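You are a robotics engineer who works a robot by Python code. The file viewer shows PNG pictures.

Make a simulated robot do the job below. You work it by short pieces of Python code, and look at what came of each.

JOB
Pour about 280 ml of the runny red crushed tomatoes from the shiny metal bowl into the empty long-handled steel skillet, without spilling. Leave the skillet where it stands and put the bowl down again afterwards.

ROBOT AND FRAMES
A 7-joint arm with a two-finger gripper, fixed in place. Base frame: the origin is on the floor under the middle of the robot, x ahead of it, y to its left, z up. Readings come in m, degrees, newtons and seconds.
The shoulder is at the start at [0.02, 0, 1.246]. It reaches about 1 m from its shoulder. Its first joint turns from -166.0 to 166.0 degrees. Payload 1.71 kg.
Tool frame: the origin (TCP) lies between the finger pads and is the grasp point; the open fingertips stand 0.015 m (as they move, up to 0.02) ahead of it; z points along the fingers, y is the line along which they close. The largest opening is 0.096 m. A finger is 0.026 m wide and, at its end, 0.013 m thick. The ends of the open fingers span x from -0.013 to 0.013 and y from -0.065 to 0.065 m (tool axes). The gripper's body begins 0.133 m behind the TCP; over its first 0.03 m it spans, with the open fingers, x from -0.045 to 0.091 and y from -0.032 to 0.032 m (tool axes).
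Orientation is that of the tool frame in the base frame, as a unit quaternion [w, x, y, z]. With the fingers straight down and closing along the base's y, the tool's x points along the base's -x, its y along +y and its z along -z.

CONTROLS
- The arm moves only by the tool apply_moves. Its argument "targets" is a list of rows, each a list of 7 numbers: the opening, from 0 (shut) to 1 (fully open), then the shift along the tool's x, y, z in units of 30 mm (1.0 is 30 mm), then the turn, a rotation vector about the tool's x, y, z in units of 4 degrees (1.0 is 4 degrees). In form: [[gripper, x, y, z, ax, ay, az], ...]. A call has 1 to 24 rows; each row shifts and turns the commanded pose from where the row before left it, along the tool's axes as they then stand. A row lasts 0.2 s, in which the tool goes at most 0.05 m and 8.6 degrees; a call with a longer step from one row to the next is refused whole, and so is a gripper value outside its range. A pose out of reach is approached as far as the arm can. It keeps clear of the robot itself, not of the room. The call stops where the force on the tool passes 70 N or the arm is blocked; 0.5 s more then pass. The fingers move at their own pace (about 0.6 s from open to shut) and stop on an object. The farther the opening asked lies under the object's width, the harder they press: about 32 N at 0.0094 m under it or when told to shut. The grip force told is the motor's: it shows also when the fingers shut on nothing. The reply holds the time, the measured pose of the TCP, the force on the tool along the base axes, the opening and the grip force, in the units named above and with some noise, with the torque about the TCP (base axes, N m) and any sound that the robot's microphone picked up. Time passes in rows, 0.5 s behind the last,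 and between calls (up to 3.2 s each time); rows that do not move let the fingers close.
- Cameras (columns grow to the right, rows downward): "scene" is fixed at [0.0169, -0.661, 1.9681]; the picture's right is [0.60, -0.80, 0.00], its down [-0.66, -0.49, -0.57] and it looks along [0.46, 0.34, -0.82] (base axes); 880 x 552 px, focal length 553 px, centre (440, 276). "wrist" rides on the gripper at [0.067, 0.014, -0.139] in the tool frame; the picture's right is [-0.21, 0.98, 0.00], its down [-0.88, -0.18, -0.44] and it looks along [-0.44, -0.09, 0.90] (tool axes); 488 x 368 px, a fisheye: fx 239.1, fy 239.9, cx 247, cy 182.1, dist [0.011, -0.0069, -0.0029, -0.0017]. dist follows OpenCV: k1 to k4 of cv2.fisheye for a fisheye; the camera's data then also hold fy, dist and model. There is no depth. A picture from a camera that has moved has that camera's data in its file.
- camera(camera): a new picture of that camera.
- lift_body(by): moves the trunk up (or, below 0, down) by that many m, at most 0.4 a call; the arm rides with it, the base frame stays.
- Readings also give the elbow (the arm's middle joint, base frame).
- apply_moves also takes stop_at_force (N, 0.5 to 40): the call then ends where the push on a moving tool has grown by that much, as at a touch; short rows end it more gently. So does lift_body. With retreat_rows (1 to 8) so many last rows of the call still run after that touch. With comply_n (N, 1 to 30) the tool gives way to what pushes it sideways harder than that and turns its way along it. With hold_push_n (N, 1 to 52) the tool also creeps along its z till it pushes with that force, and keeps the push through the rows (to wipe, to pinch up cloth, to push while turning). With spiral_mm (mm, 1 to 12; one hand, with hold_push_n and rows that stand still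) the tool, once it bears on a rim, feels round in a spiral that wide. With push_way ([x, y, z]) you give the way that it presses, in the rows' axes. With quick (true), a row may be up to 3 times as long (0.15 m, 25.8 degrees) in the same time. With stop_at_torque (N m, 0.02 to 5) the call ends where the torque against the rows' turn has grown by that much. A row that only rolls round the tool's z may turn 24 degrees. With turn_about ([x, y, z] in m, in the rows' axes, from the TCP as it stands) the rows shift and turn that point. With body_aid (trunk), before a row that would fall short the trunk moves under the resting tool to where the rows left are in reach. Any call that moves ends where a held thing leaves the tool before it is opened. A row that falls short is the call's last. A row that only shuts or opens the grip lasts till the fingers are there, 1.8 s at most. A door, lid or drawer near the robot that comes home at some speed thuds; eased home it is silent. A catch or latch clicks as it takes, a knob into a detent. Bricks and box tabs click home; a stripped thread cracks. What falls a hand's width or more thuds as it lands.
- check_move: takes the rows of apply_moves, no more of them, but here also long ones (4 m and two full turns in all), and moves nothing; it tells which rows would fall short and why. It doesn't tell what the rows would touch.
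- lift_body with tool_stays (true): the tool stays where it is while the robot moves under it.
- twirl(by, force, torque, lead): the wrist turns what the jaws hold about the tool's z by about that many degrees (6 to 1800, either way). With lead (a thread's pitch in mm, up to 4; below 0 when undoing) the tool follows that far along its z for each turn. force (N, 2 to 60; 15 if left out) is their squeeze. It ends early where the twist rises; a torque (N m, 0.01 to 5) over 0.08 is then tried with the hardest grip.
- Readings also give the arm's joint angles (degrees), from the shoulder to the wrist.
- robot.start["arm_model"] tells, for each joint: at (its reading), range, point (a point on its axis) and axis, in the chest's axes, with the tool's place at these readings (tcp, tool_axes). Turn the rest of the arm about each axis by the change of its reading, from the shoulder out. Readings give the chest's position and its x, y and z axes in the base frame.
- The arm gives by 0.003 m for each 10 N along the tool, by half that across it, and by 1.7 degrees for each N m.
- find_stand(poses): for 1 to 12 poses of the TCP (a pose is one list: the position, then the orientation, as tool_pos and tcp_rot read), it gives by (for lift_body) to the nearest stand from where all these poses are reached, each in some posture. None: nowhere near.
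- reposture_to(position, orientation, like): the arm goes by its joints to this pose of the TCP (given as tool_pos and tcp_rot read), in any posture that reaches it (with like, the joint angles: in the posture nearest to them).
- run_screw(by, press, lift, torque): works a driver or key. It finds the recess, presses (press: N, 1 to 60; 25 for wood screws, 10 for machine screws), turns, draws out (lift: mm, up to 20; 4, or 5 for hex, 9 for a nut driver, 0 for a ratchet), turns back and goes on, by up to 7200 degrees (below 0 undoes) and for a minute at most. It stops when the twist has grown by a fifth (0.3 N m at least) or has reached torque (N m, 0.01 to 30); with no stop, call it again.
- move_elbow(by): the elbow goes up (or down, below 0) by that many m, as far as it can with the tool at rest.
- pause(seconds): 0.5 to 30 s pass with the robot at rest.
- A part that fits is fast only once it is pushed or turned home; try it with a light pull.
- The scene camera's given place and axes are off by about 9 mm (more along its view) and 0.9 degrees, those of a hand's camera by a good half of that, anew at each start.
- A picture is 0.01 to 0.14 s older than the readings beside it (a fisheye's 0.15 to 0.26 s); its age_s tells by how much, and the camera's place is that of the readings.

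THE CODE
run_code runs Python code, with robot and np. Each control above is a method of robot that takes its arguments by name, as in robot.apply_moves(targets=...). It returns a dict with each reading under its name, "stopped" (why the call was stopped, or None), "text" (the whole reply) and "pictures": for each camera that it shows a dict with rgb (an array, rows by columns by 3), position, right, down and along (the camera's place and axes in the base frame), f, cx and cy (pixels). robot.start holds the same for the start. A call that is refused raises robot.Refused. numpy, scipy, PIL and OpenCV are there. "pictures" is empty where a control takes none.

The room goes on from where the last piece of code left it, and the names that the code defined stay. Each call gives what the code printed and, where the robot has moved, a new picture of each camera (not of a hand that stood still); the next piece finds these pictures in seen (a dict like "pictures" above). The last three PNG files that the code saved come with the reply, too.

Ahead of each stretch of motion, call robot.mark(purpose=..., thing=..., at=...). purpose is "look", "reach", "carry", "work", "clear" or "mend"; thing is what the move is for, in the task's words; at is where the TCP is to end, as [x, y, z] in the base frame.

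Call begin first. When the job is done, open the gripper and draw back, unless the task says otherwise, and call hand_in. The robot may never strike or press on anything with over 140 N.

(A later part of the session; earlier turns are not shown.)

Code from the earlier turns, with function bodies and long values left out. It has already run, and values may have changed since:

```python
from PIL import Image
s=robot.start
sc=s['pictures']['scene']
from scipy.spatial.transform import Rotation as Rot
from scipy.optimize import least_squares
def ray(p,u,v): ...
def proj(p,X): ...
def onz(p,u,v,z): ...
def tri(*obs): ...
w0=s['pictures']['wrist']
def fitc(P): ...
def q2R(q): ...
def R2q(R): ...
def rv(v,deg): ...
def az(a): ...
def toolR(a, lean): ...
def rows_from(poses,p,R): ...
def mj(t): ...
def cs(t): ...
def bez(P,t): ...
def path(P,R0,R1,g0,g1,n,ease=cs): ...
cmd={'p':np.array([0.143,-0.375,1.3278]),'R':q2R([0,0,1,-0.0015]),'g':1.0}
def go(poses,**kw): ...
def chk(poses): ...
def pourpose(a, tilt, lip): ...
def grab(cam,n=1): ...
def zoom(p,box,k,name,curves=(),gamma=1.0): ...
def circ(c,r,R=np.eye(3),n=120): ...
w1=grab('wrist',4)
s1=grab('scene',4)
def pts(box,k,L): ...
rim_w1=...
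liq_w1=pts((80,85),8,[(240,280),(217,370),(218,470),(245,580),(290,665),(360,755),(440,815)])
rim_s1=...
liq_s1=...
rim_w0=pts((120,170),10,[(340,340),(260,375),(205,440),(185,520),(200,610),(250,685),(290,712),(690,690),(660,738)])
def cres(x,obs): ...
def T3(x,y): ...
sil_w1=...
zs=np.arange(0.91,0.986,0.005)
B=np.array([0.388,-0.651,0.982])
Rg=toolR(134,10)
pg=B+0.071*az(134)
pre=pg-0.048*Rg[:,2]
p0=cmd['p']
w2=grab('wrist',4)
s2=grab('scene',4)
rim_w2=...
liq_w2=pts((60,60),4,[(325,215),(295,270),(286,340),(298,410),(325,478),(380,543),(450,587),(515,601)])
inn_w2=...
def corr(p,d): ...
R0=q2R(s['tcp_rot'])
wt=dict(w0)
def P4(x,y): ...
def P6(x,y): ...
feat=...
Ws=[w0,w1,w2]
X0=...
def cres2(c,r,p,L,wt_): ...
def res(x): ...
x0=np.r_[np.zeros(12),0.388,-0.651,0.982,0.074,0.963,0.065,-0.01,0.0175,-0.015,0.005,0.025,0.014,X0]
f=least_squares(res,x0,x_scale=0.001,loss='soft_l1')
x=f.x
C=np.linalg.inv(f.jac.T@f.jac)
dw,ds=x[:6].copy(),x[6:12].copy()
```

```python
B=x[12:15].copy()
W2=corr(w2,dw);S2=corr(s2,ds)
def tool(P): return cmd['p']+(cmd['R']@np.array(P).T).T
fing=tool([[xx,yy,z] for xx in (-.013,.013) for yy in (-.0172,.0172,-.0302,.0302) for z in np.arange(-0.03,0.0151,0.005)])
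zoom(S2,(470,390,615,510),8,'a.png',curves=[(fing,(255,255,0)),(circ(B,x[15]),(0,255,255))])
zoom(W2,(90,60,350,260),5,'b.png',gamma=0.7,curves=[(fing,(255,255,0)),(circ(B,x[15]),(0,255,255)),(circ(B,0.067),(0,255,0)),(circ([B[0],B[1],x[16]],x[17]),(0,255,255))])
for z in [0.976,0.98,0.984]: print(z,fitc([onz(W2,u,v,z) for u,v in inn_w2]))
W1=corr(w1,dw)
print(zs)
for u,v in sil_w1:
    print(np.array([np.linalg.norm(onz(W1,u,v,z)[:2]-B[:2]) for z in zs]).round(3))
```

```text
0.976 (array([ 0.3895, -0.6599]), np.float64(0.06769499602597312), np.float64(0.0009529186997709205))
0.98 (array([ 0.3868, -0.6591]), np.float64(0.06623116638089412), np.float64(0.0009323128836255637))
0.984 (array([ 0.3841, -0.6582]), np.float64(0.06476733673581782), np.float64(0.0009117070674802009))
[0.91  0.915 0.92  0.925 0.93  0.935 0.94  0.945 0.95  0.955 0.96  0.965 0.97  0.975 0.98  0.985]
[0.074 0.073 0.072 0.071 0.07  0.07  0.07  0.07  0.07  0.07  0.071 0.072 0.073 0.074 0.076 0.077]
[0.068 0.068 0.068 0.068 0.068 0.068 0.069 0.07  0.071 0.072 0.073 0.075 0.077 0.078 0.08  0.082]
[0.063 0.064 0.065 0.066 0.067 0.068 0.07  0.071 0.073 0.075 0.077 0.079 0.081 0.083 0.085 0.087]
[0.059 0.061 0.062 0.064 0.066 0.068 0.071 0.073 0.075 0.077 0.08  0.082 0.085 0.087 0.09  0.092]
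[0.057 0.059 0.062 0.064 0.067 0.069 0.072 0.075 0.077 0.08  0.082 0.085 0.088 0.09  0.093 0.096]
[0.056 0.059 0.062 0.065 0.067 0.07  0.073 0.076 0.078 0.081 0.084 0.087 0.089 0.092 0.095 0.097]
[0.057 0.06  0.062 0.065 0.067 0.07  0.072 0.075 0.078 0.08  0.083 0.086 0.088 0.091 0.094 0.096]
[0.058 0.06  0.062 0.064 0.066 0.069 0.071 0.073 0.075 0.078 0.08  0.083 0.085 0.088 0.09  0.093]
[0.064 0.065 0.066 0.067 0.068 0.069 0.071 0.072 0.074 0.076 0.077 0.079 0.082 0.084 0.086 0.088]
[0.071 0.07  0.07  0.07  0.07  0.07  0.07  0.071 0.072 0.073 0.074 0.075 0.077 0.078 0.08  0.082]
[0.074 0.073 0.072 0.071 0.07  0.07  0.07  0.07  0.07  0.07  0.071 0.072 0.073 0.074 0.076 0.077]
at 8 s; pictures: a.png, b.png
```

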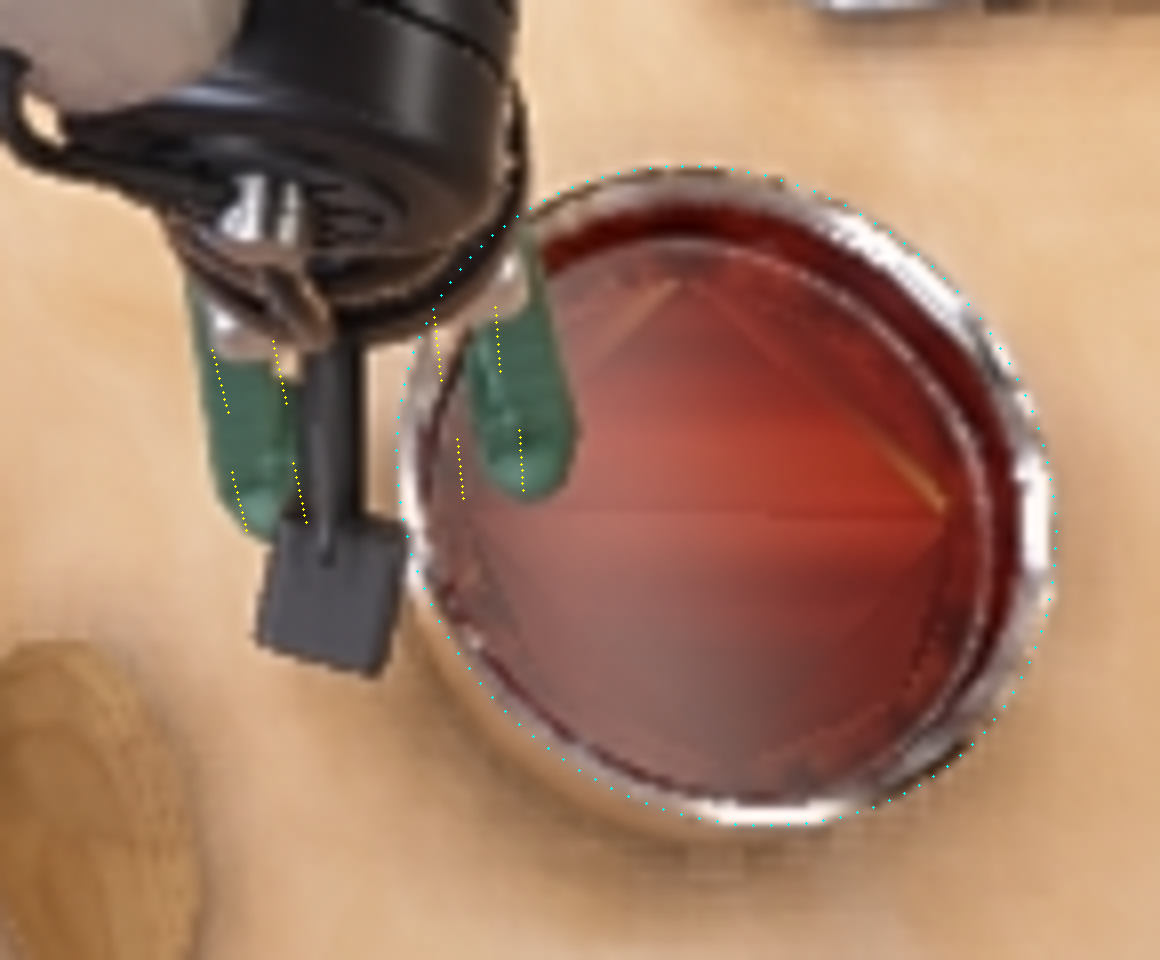

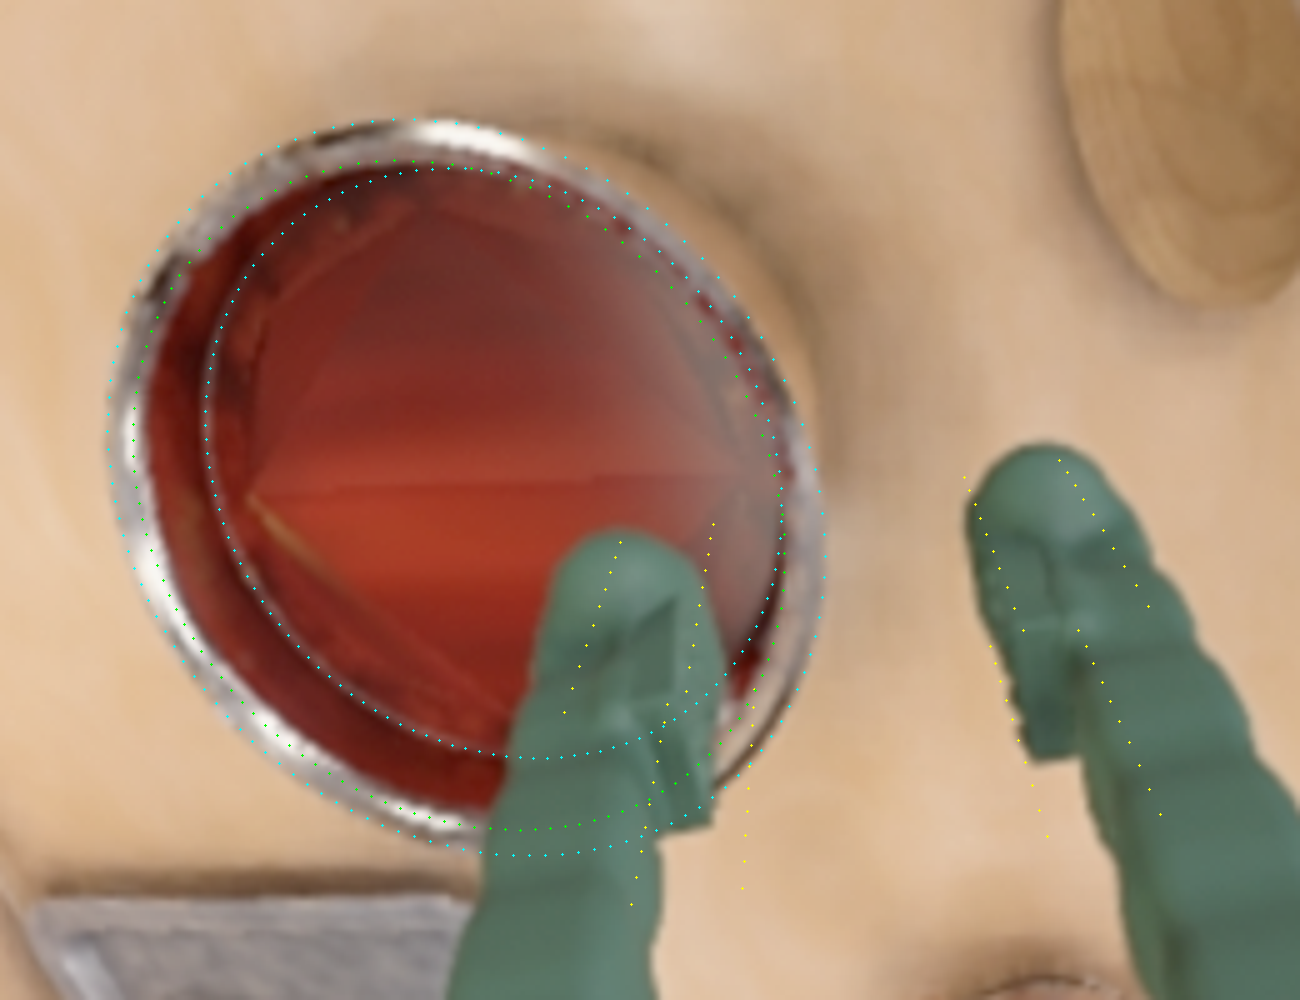

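```python
Rg=toolR(134,7);pg=B+0.0708*az(134);pg[2]=0.979
robot.mark(purpose='reach',thing='shiny metal bowl',at=[float(v) for v in pg])
p0=cmd['p']
r=go(path([p0,pg+[-0.002,0.002,0.025],pg],cmd['R'],Rg,0.36,0.26,7),stop_at_force=4)
w3=grab('wrist',4);W3=corr(w3,dw)
fing=tool([[xx,yy,z] for xx in (0,) for yy in (0,) for z in np.arange(-0.03,0.0151,0.005)])
zoom(W3,(70,70,340,290),4,'a.png',gamma=0.7,curves=[(fing,(255,255,0)),(circ(B,x[15]),(0,255,255)),(circ(B,0.067),(0,255,0)),(circ([B[0],B[1],x[16]],x[17]),(0,255,255))])
```

```text
time: 11.4
tool_pos: [0.3386, -0.6078, 0.9783]
tcp_rot: [0.023, -0.374, 0.925, -0.06]
force: [-0.5, 0.2, -0.2]
torque: [0.03, -0.01, 0.0]
width: 0.0246
grip_force: 0.0
joint angles: [67.2, 58.2, 4.5, 71.9, -1.3, 42.6, -108.2]
elbow: [0.163, -0.3332, 1.4264]
joints allow a turn about the tool's z of: [310.0, -90.0]
trunk travel left (down, up): [-0.325, 0.061]
chest position: [0.0207, -0.0002, 1.2463]
chest axes: [[0.9999, 0.0001, -0.0166], [-0.0001, 1.0, 0.0], [0.0166, 0.0, 0.9999]]
err [-0.0009  0.0007 -0.0007] [-0.3579 -0.16    0.0212]
at 11 s; pictures: scene, wrist, a.png
```

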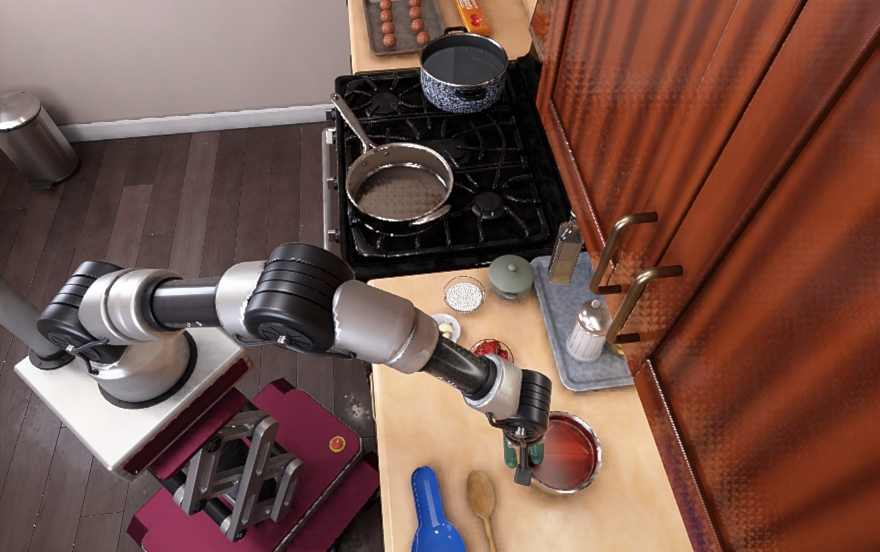

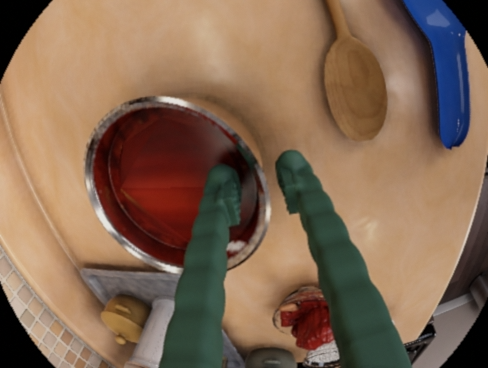

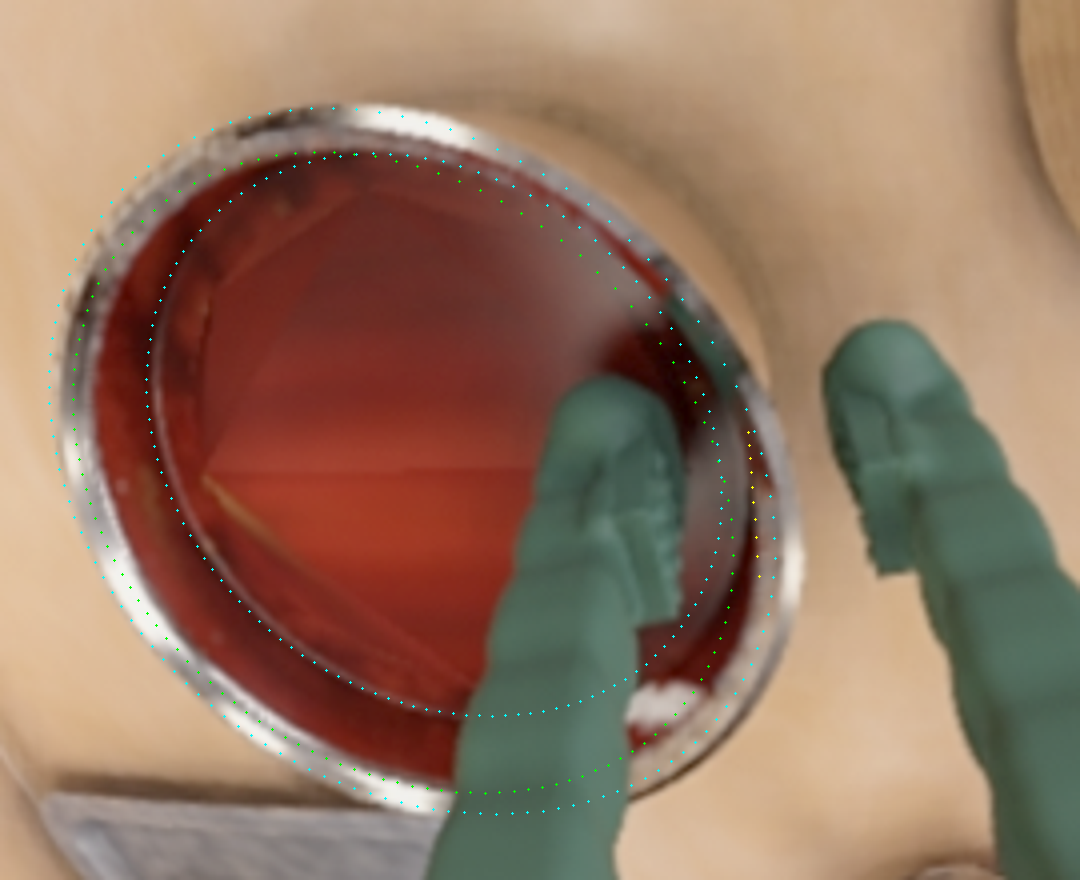

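```python
rim_w3=pts((70,70),4,[(350,103),(250,118),(160,172),(95,260),(63,350),(63,450),(95,560),(160,660),(250,745),(350,797),(430,815),(650,795),(735,742),(785,660),(804,565),(795,470),(760,380),(690,280),(600,200),(520,145),(430,110)])
liq_w3=pts((70,70),4,[(175,285),(158,370),(168,460),(205,545),(270,625),(350,684),(430,712),(738,440),(744,500),(735,570)])
def P3(x,y):return (70+x/4-.5,70+y/4-.5)
res0=res
def res(x):
    dw=x[:6];W=corr(w3,dw);c=x[12:15];Wt=corr(wt,dw);ds=x[6:12]
    o=list(res0(x))+cres2(c,x[15],W,rim_w3,.7)+cres2(np.r_[c[:2],x[16]],x[17],W,liq_w3,1)
    o+=list(proj(W,x[24+6:24+9])[0]-[366,139.5])+list(proj(W,x[24+3:24+6])[0]-[452,147.5])+list(proj(W,x[24+9:24+12])[0]-[344,36])
    return np.array(o)
f=least_squares(res,x,x_scale=0.001,loss='soft_l1')
x=f.x;print('dw',x[:3],np.degrees(x[3:6]),'ds',x[6:9],np.degrees(x[9:12]));print('rim',x[12:16],'liq',x[16:18],'pads',x[18:24]);print(np.std(f.fun))
print(f.fun.round(1))
dw,ds=x[:6].copy(),x[6:12].copy();B=x[12:15].copy()
print('bowl centre in tool',cmd['R'].T@(B-cmd['p']), 'meas',cmd['R'].T@(B-np.array(r['tool_pos'])))
W3=corr(w3,dw)
zoom(W3,(70,70,340,290),4,'a.png',gamma=0.7,curves=[(fing,(255,255,0)),(circ(B,x[15]),(0,255,255)),(circ([B[0],B[1],x[16]],x[17]),(0,255,255))])
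zoom(W3,(190,130,330,250),8,'b.png',gamma=0.6)
```

```text
dw [-0.01    0.0013 -0.0024] [0.2087 0.343  0.1455] ds [-0.0012 -0.0007 -0.0068] [-0.537  -0.1762 -1.2109]
rim [ 0.3849 -0.6545  0.9929  0.0725] liq [0.9717 0.0622] pads [-0.0018  0.0171 -0.0411  0.0113  0.0305  0.0144]
0.9302235644497068
[-3.3  0.4 -0.8  0.6  1.   0.4 -0.2 -0.1 -1.1 -0.9 -0.3 -2.1  1.   0.5 -0.2 -0.5 -0.3 -0.   0.2  0.4  0.2 -0.4 -0.6 -0.9 -0.6 -0.2 -0.3 -0.1  0.6
  1.   1.3  1.2 -0.3 -0.4 -0.8 -0.1  0.4  1.2  1.   0.7  0.1 -1.1 -2.2 -3.  -2.5 -2.3 -2.4 -2.3 -1.4 -0.2 -0.1 -0.5 -0.7 -0.3  0.5  0.7  0.2 -0.
  0.4  0.1 -0.3 -0.5 -0.8 -0.3  0.3  0.1  0.2  0.3  0.6  0.5  0.1 -0.  -0.2  0.1  0.4  0.5  0.4  0.9  0.3 -0.1 -0.2 -0.5 -0.2 -0.3  0.2  1.   0.9
  0.7  1.6  1.5  0.9 -0.9  1.1  0.1 -0.8 -0.8 -0.3  0.1  0.  -0.2  1.  -0.1 -0.3  0.2 -0.4  0.5  0.3 -0.4 -0.5 -0.  -0.5  0.2  0.1  0.1 -0.1 -0.2
  2.  -0.2 -0.9  1.   0.1 -0.4  0.9 -0.9  0.6  1.4  0.7 -1.2  0.5 -0.5  0.3 -0.3  0.7  4.8 -0.8  0.2  0.2  0.4  0.2 -0.1  1.9  3.6  0.   1.2 -0.5
 -0.4 -0.7  0.4  0.   0.1 -0.3 -0.4 -0.5  0.1  0.1 -0.2  0.2  0.2 -0.2 -0.3  0.2  0.3 -1.1 -0.9  0.5  0.2 -0.1  0.1 -1.4 -0.2  0.4  0.6  0.1 -1.3
 -2.2 -1.4 -0.8 -0.   0.3  1.   0.8 -0.1  0.3  1.5  1.2  1.   1.1  0.7  0.1 -0.4  0.7  1.2 -0.4 -1.  -1.  -0.8 -0.5  0.3 -0.2 -0.4 -0.2  0.6 -1.5
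  0.4 -0.4 -0.6 -0.6 -0.8]
bowl centre in tool [-0.0008 -0.0658 -0.0059] meas [-0.0009 -0.0671 -0.0064]
at 11 s; pictures: a.png, b.png
```

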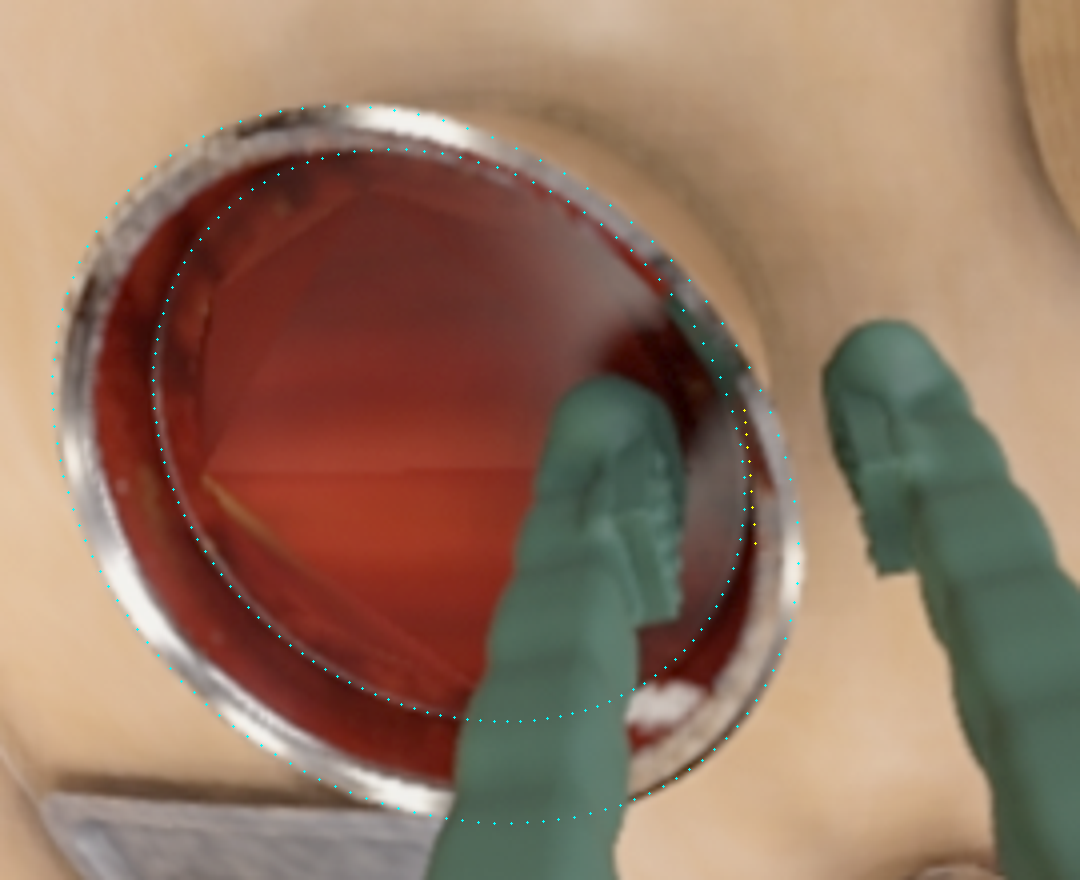

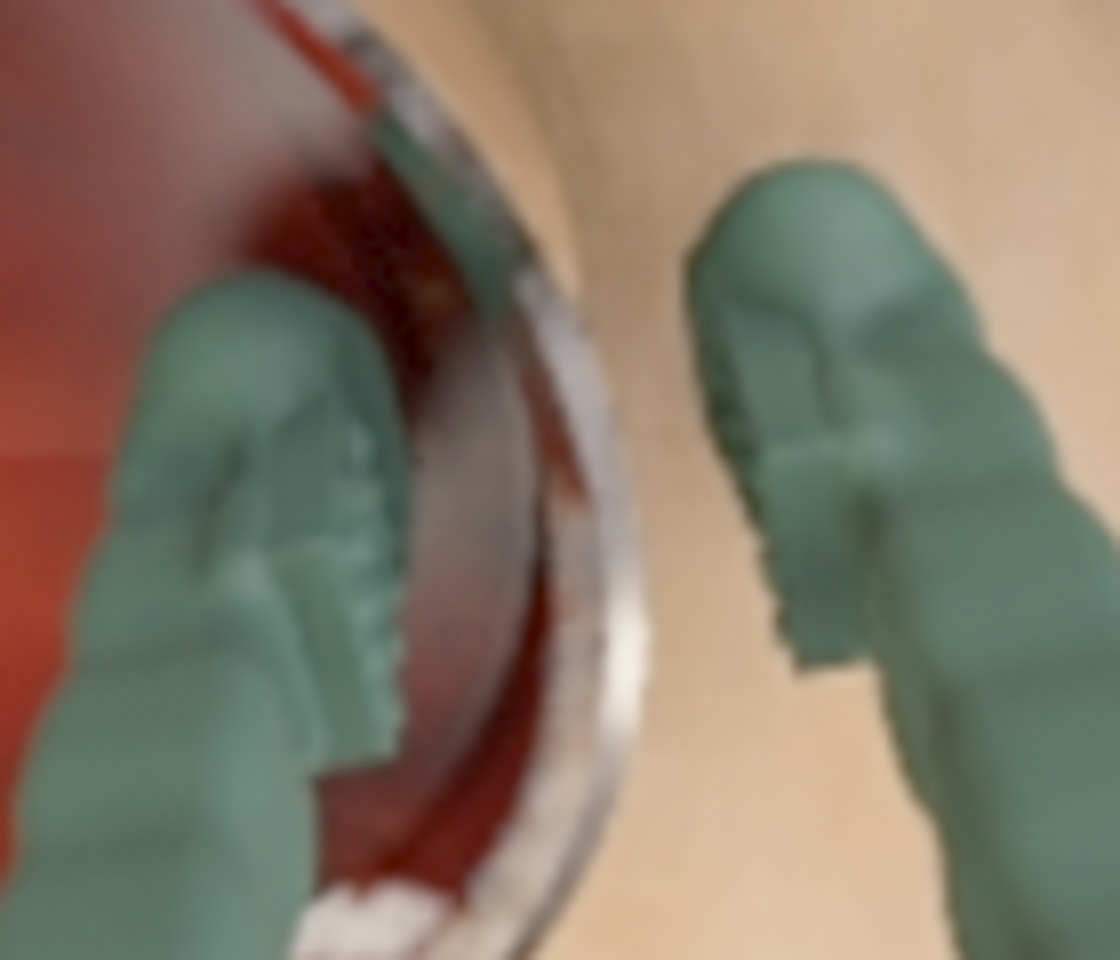

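```python
p0=cmd['p'].copy();R=cmd['R'];pg=p0+0.001*az(134)
r=go([(0.17,(p0+pg)/2,R),(0.1,pg,R),(0.04,pg,R),(0,pg,R),(0,pg,R),(0,pg,R)])
w4=grab('wrist',4);W4=corr(w4,dw)
zoom(W4,(70,70,340,290),4,'a.png',gamma=0.7,curves=[(circ(B,x[15]),(0,255,255)),(circ([B[0],B[1],x[16]],x[17]),(0,255,255))])
```

```text
time: 22.8
tool_pos: [0.3377, -0.6077, 0.9786]
tcp_rot: [0.022, -0.374, 0.926, -0.056]
force: [1.2, -2.5, 1.8]
mean force: [1.31, -2.01, 1.9]
torque: [-0.06, -0.05, -0.03]
width: 0.0038
grip_force: 3.6
joint angles: [67.2, 58.2, 4.6, 71.7, -1.2, 43.2, -108.1]
elbow: [0.1622, -0.3334, 1.424]
joints allow a turn about the tool's z of: [310.0, -90.0]
trunk travel left (down, up): [-0.325, 0.061]
chest position: [0.0208, -0.0004, 1.2463]
chest axes: [[0.9999, 0.0, -0.0166], [0.0, 1.0, 0.0001], [0.0166, -0.0001, 0.9999]]
err [-0.0011  0.0001 -0.0004] [ 0.03    0.12   -0.0177]
at 23 s; pictures: scene, wrist, a.png
```

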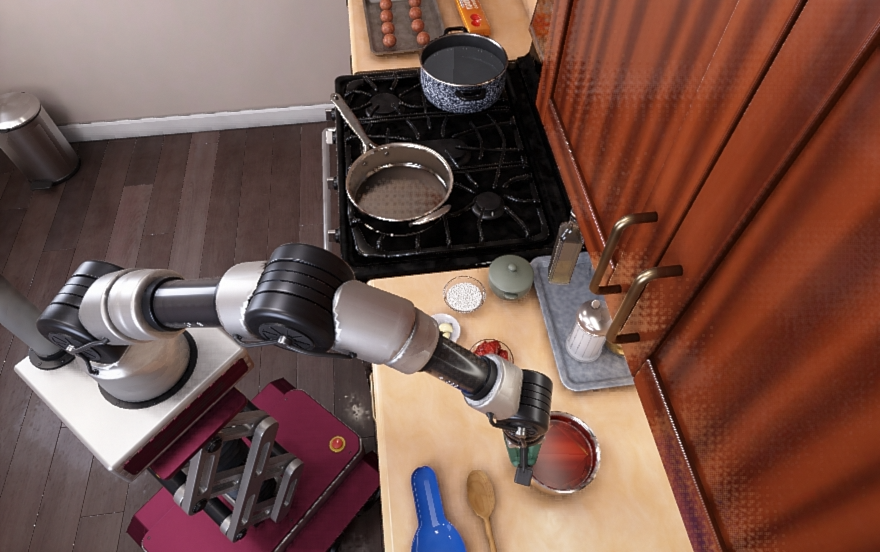

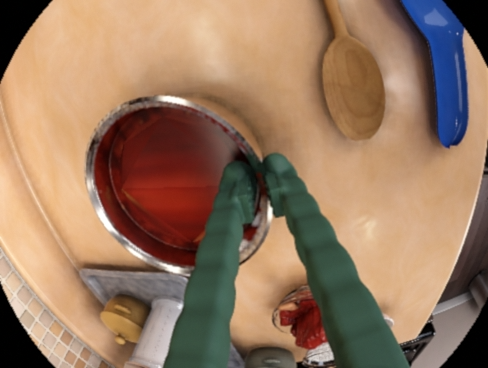

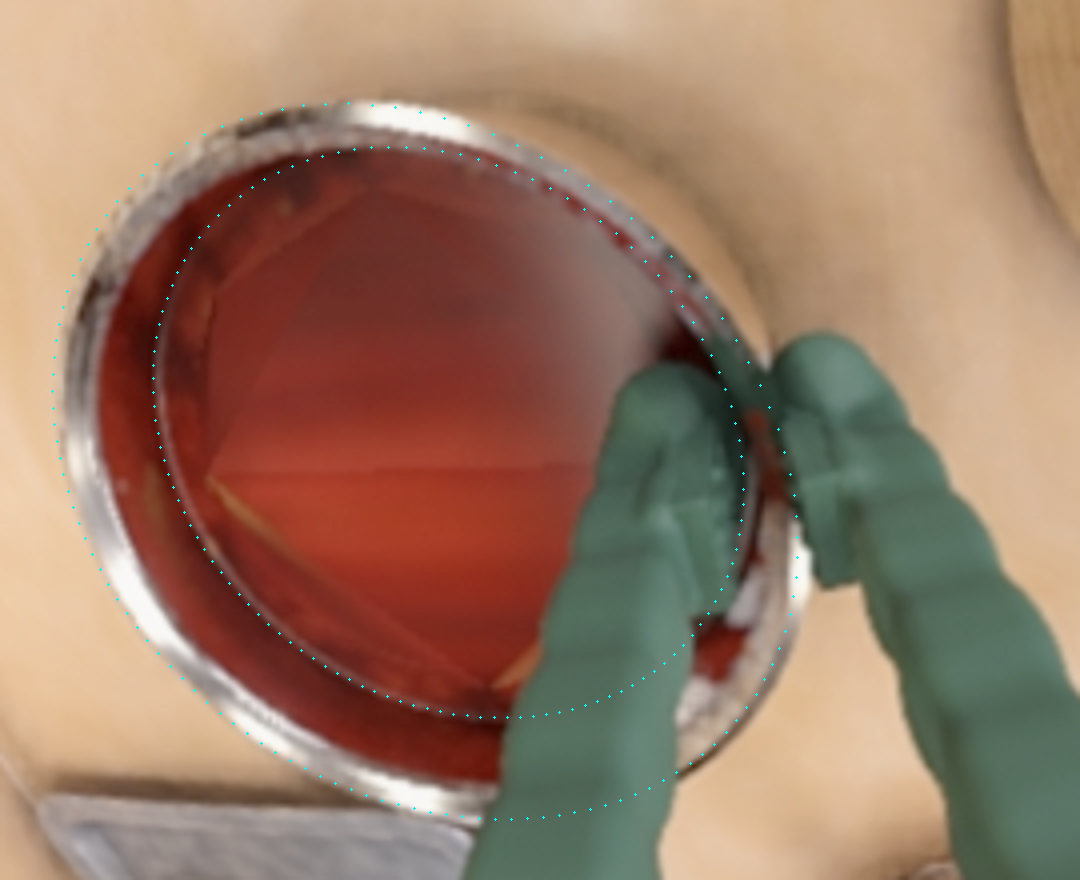

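```python
r=robot.pause(seconds=0.6);print(r['text'])
w4=grab('wrist',1);W4=corr(w4,dw)
zoom(W4,(70,70,340,290),4,'a.png',gamma=0.7,curves=[(circ(B,x[15]),(0,255,255)),(circ([B[0],B[1],x[16]],x[17]),(0,255,255))])
```

```text
time: 23.4
tool_pos: [0.3377, -0.6077, 0.9786]
tcp_rot: [0.022, -0.374, 0.926, -0.056]
force: [0.6, -1.2, 2.0]
mean force: [1.11, -2.11, 1.72]
torque: [-0.04, -0.02, -0.08]
width: 0.0038
grip_force: 3.9
joint angles: [67.2, 58.2, 4.6, 71.7, -1.2, 43.2, -108.1]
elbow: [0.1622, -0.3334, 1.424]
trunk travel left (down, up): [-0.325, 0.061]
chest position: [0.0208, -0.0004, 1.2463]
chest axes: [[0.9999, 0.0, -0.0166], [0.0, 1.0, 0.0001], [0.0166, -0.0001, 0.9999]]
at 23 s; pictures: scene, wrist, a.png
```

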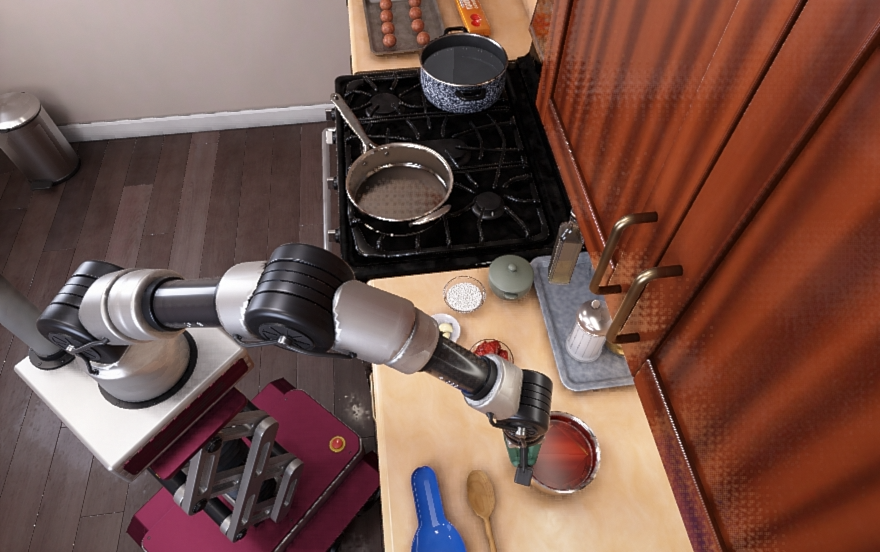

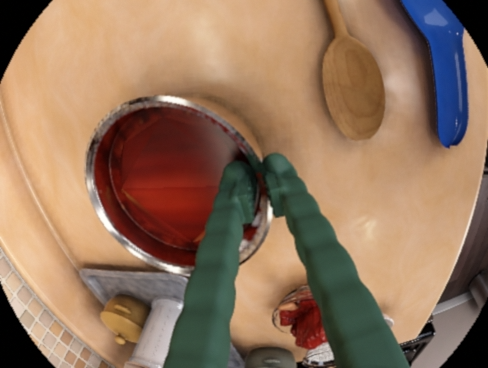

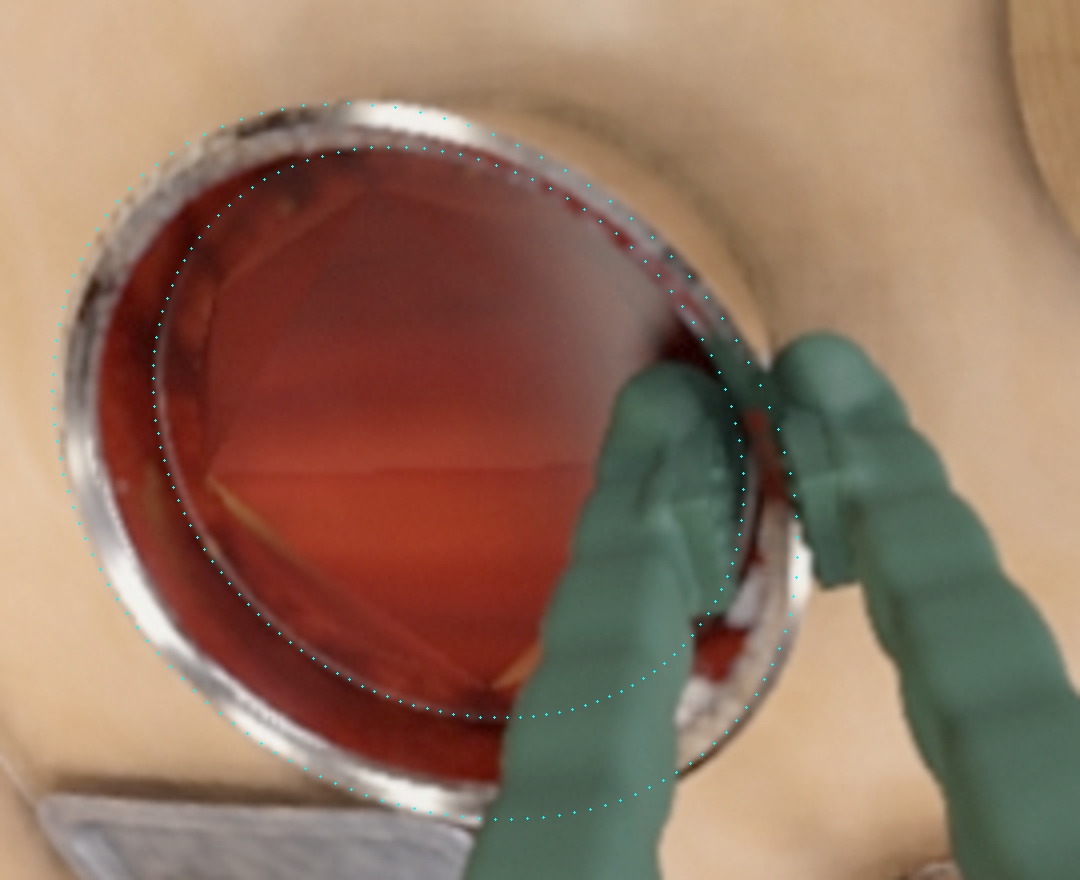

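```python
r=go([(0,cmd['p'],cmd['R'])]*2)
```

```text
time: 23.9
tool_pos: [0.3377, -0.6077, 0.9786]
tcp_rot: [0.022, -0.374, 0.926, -0.056]
force: [0.6, -2.4, 2.3]
mean force: [1.22, -2.18, 1.99]
torque: [-0.04, -0.08, -0.1]
width: 0.0038
grip_force: 3.7
joint angles: [67.2, 58.2, 4.6, 71.7, -1.2, 43.2, -108.1]
elbow: [0.1622, -0.3334, 1.424]
joints allow a turn about the tool's z of: [310.0, -90.0]
trunk travel left (down, up): [-0.325, 0.061]
chest position: [0.0208, -0.0004, 1.2463]
chest axes: [[0.9999, 0.0, -0.0166], [0.0, 1.0, 0.0001], [0.0166, -0.0001, 0.9999]]
err [-0.0011  0.0001 -0.0004] [ 0.03    0.12   -0.0177]
at 24 s; pictures: scene, wrist
```

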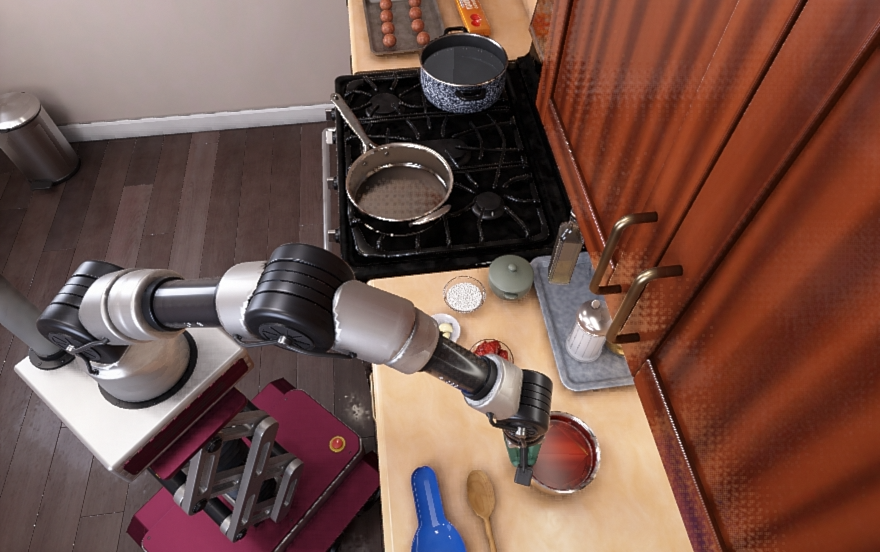

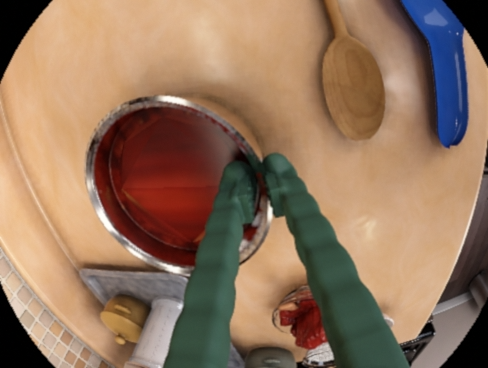

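```python
robot.mark(purpose='mend',thing='shiny metal bowl',at=[float(v) for v in cmd['p']])
r=go([(0.13,cmd['p'],cmd['R'])]+[(0,cmd['p'],cmd['R'])]*3)
w4=grab('wrist',1);W4=corr(w4,dw)
zoom(W4,(70,70,340,290),4,'a.png',gamma=0.7,curves=[(circ(B,x[15]),(0,255,255)),(circ([B[0],B[1],x[16]],x[17]),(0,255,255))])
```

```text
time: 25.3
tool_pos: [0.3375, -0.6079, 0.9782]
tcp_rot: [0.022, -0.372, 0.926, -0.06]
force: [-1.0, -0.6, 0.1]
mean force: [-0.72, -0.6, 0.16]
torque: [-0.15, -0.17, -0.12]
width: 0.0032
grip_force: 29.2
joint angles: [67.1, 58.1, 4.5, 72.0, -1.2, 42.6, -107.9]
elbow: [0.1604, -0.3338, 1.4272]
joints allow a turn about the tool's z of: [310.0, -90.0]
trunk travel left (down, up): [-0.325, 0.061]
chest position: [0.0206, -0.0003, 1.2462]
chest axes: [[0.9999, 0.0, -0.0164], [0.0, 1.0, 0.0001], [0.0164, -0.0001, 0.9999]]
err [-0.0013 -0.0001 -0.0008] [-0.3889 -0.0643 -0.2402]
at 25 s; pictures: scene, wrist, a.png
```

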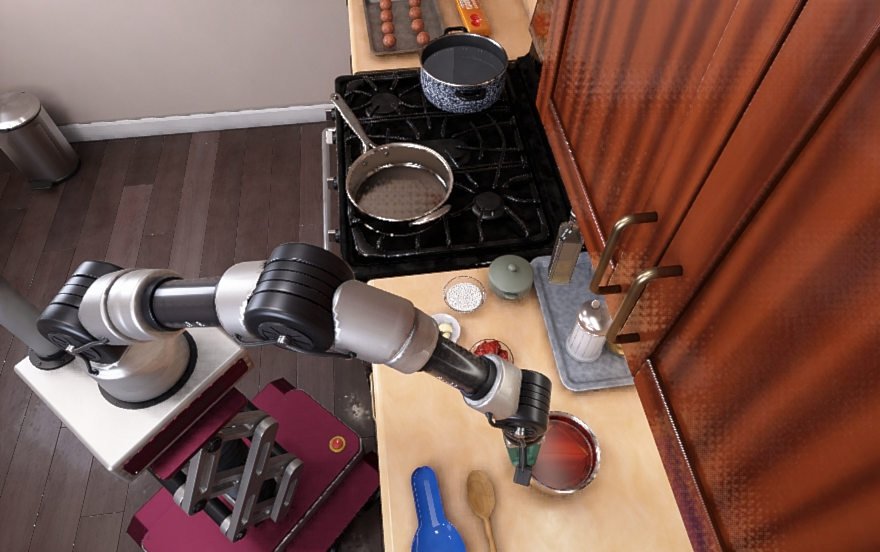

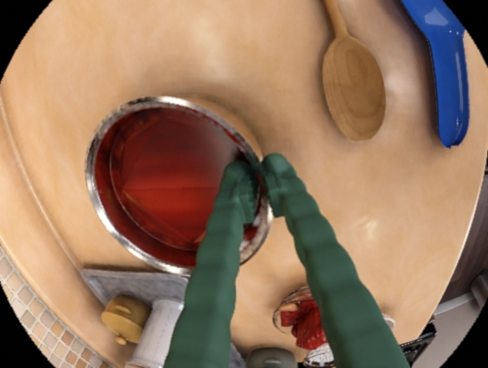

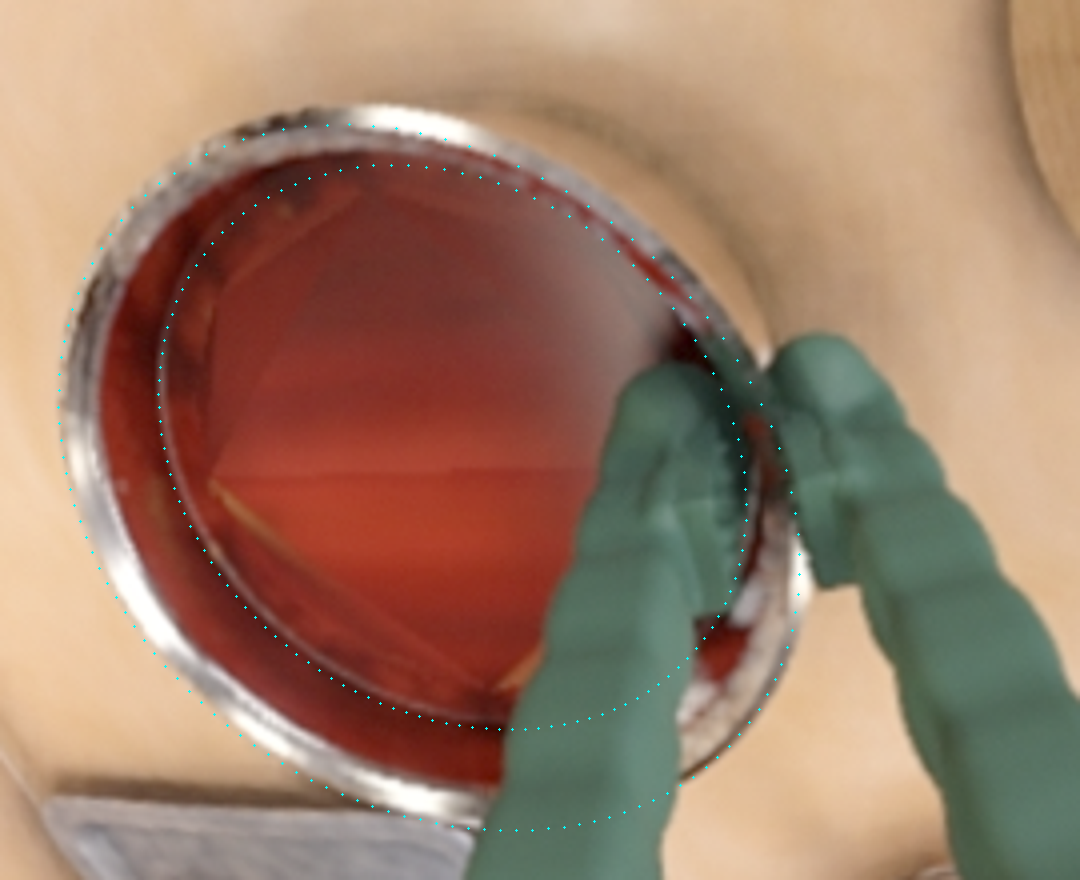

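```python
Pg=cmd['p'].copy();Rg=cmd['R'].copy();wg=w4
def wcam(p,pos,R):
    q=dict(p);c=corr(wt,dw);q['position']=np.array(pos)+R@c['position']
    for k in ['right','down','along']:q[k]=R@c[k]
    return q
for w in [w1,w2,w3,w4]: print(w['position'],w['along'],w['right'])
robot.mark(purpose='carry',thing='shiny metal bowl',at=[0.66,0.05,1.13])
r=go(path([Pg,Pg+[0,0,0.02]],Rg,Rg,0,0,6)+[(0,Pg+[0,0,0.02],Rg)]*4)
w5=grab('wrist',2)
a=np.concatenate([wg['rgb'][80:290,70:300],w5['rgb'][80:290,70:300]],1)
Image.fromarray(a).resize((a.shape[1]*3,a.shape[0]*3),Image.BICUBIC).save('a.png')
```

```text
[ 0.1949 -0.5413  1.2073] [ 0.5021  0.103  -0.8586] [-0.5159  0.8326 -0.2018]
[ 0.2586 -0.6121  1.1621] [ 0.4853  0.1197 -0.8661] [-0.5207  0.8354 -0.1762]
[ 0.2678 -0.6301  1.1144] [ 0.4528  0.1538 -0.8783] [-0.5269  0.8408 -0.1244]
[ 0.2657 -0.6312  1.1148] [ 0.4538  0.1512 -0.8782] [-0.522   0.8438 -0.1244]
time: 27.5
tool_pos: [0.3367, -0.6065, 0.9982]
tcp_rot: [0.021, -0.373, 0.926, -0.057]
force: [0.2, 0.4, -0.9]
mean force: [0.07, -0.08, 0.06]
torque: [0.02, -0.03, -0.03]
width: 0.0001
grip_force: 30.5
joint angles: [67.2, 56.4, 4.6, 71.9, -1.3, 44.8, -108.0]
elbow: [0.1639, -0.3258, 1.4351]
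joints allow a turn about the tool's z of: [310.0, -90.0]
trunk travel left (down, up): [-0.325, 0.061]
chest position: [0.0209, -0.0005, 1.2462]
chest axes: [[0.9999, 0.0, -0.0167], [0.0, 1.0, 0.0002], [0.0167, -0.0002, 0.9999]]
err [-0.0021  0.0013 -0.0008] [-0.1162  0.1767 -0.1328]
at 27 s; pictures: scene, wrist, a.png
```

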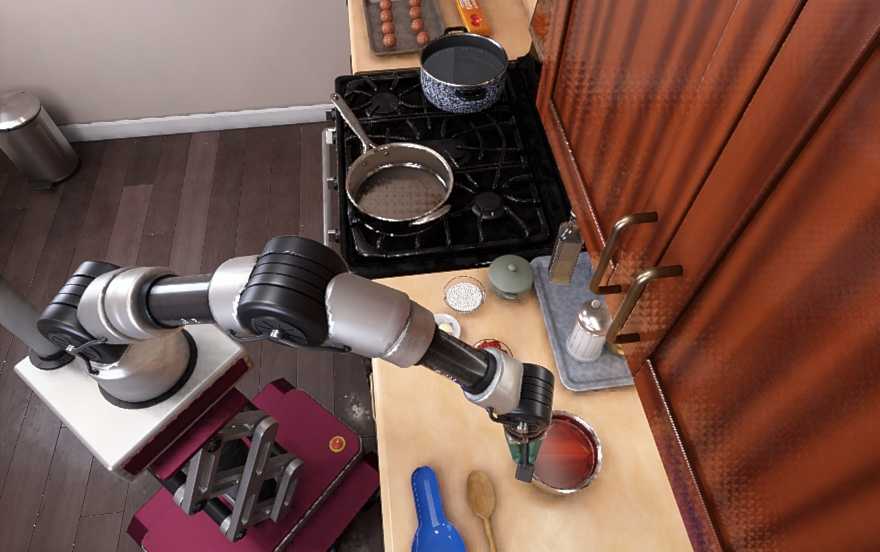

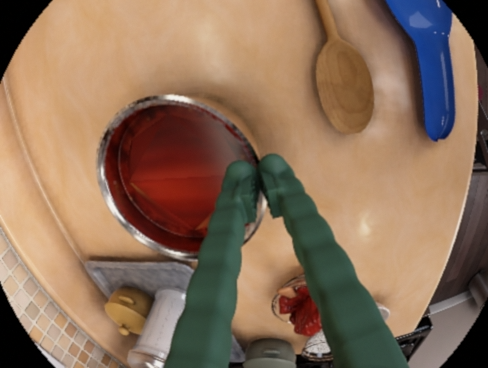

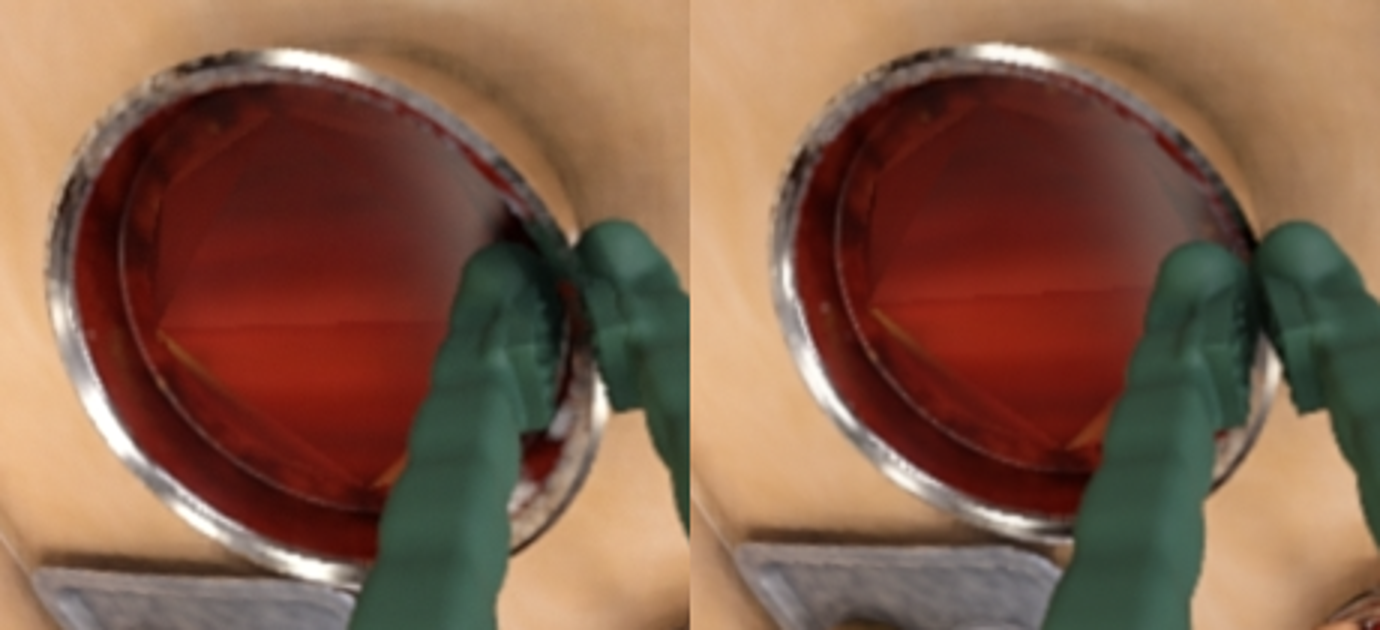

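```python
w5=grab('wrist',4);s5=grab('scene',4)
zoom(w5,(70,70,340,290),4,'a.png',gamma=0.7)
a=np.concatenate([wg['rgb'][140:250,210:310],w5['rgb'][140:250,210:310]],1)
a=(255*(a/255.)**0.55).astype(np.uint8)
Image.fromarray(a).resize((a.shape[1]*7,a.shape[0]*7),Image.BICUBIC).save('b.png')
a=np.concatenate([s1['rgb'][390:510,490:620],s5['rgb'][390:510,490:620]],1)
Image.fromarray(a).resize((a.shape[1]*6,a.shape[0]*6),Image.BICUBIC).save('c.png')
```

```text
at 27 s; pictures: a.png, b.png, c.png
```

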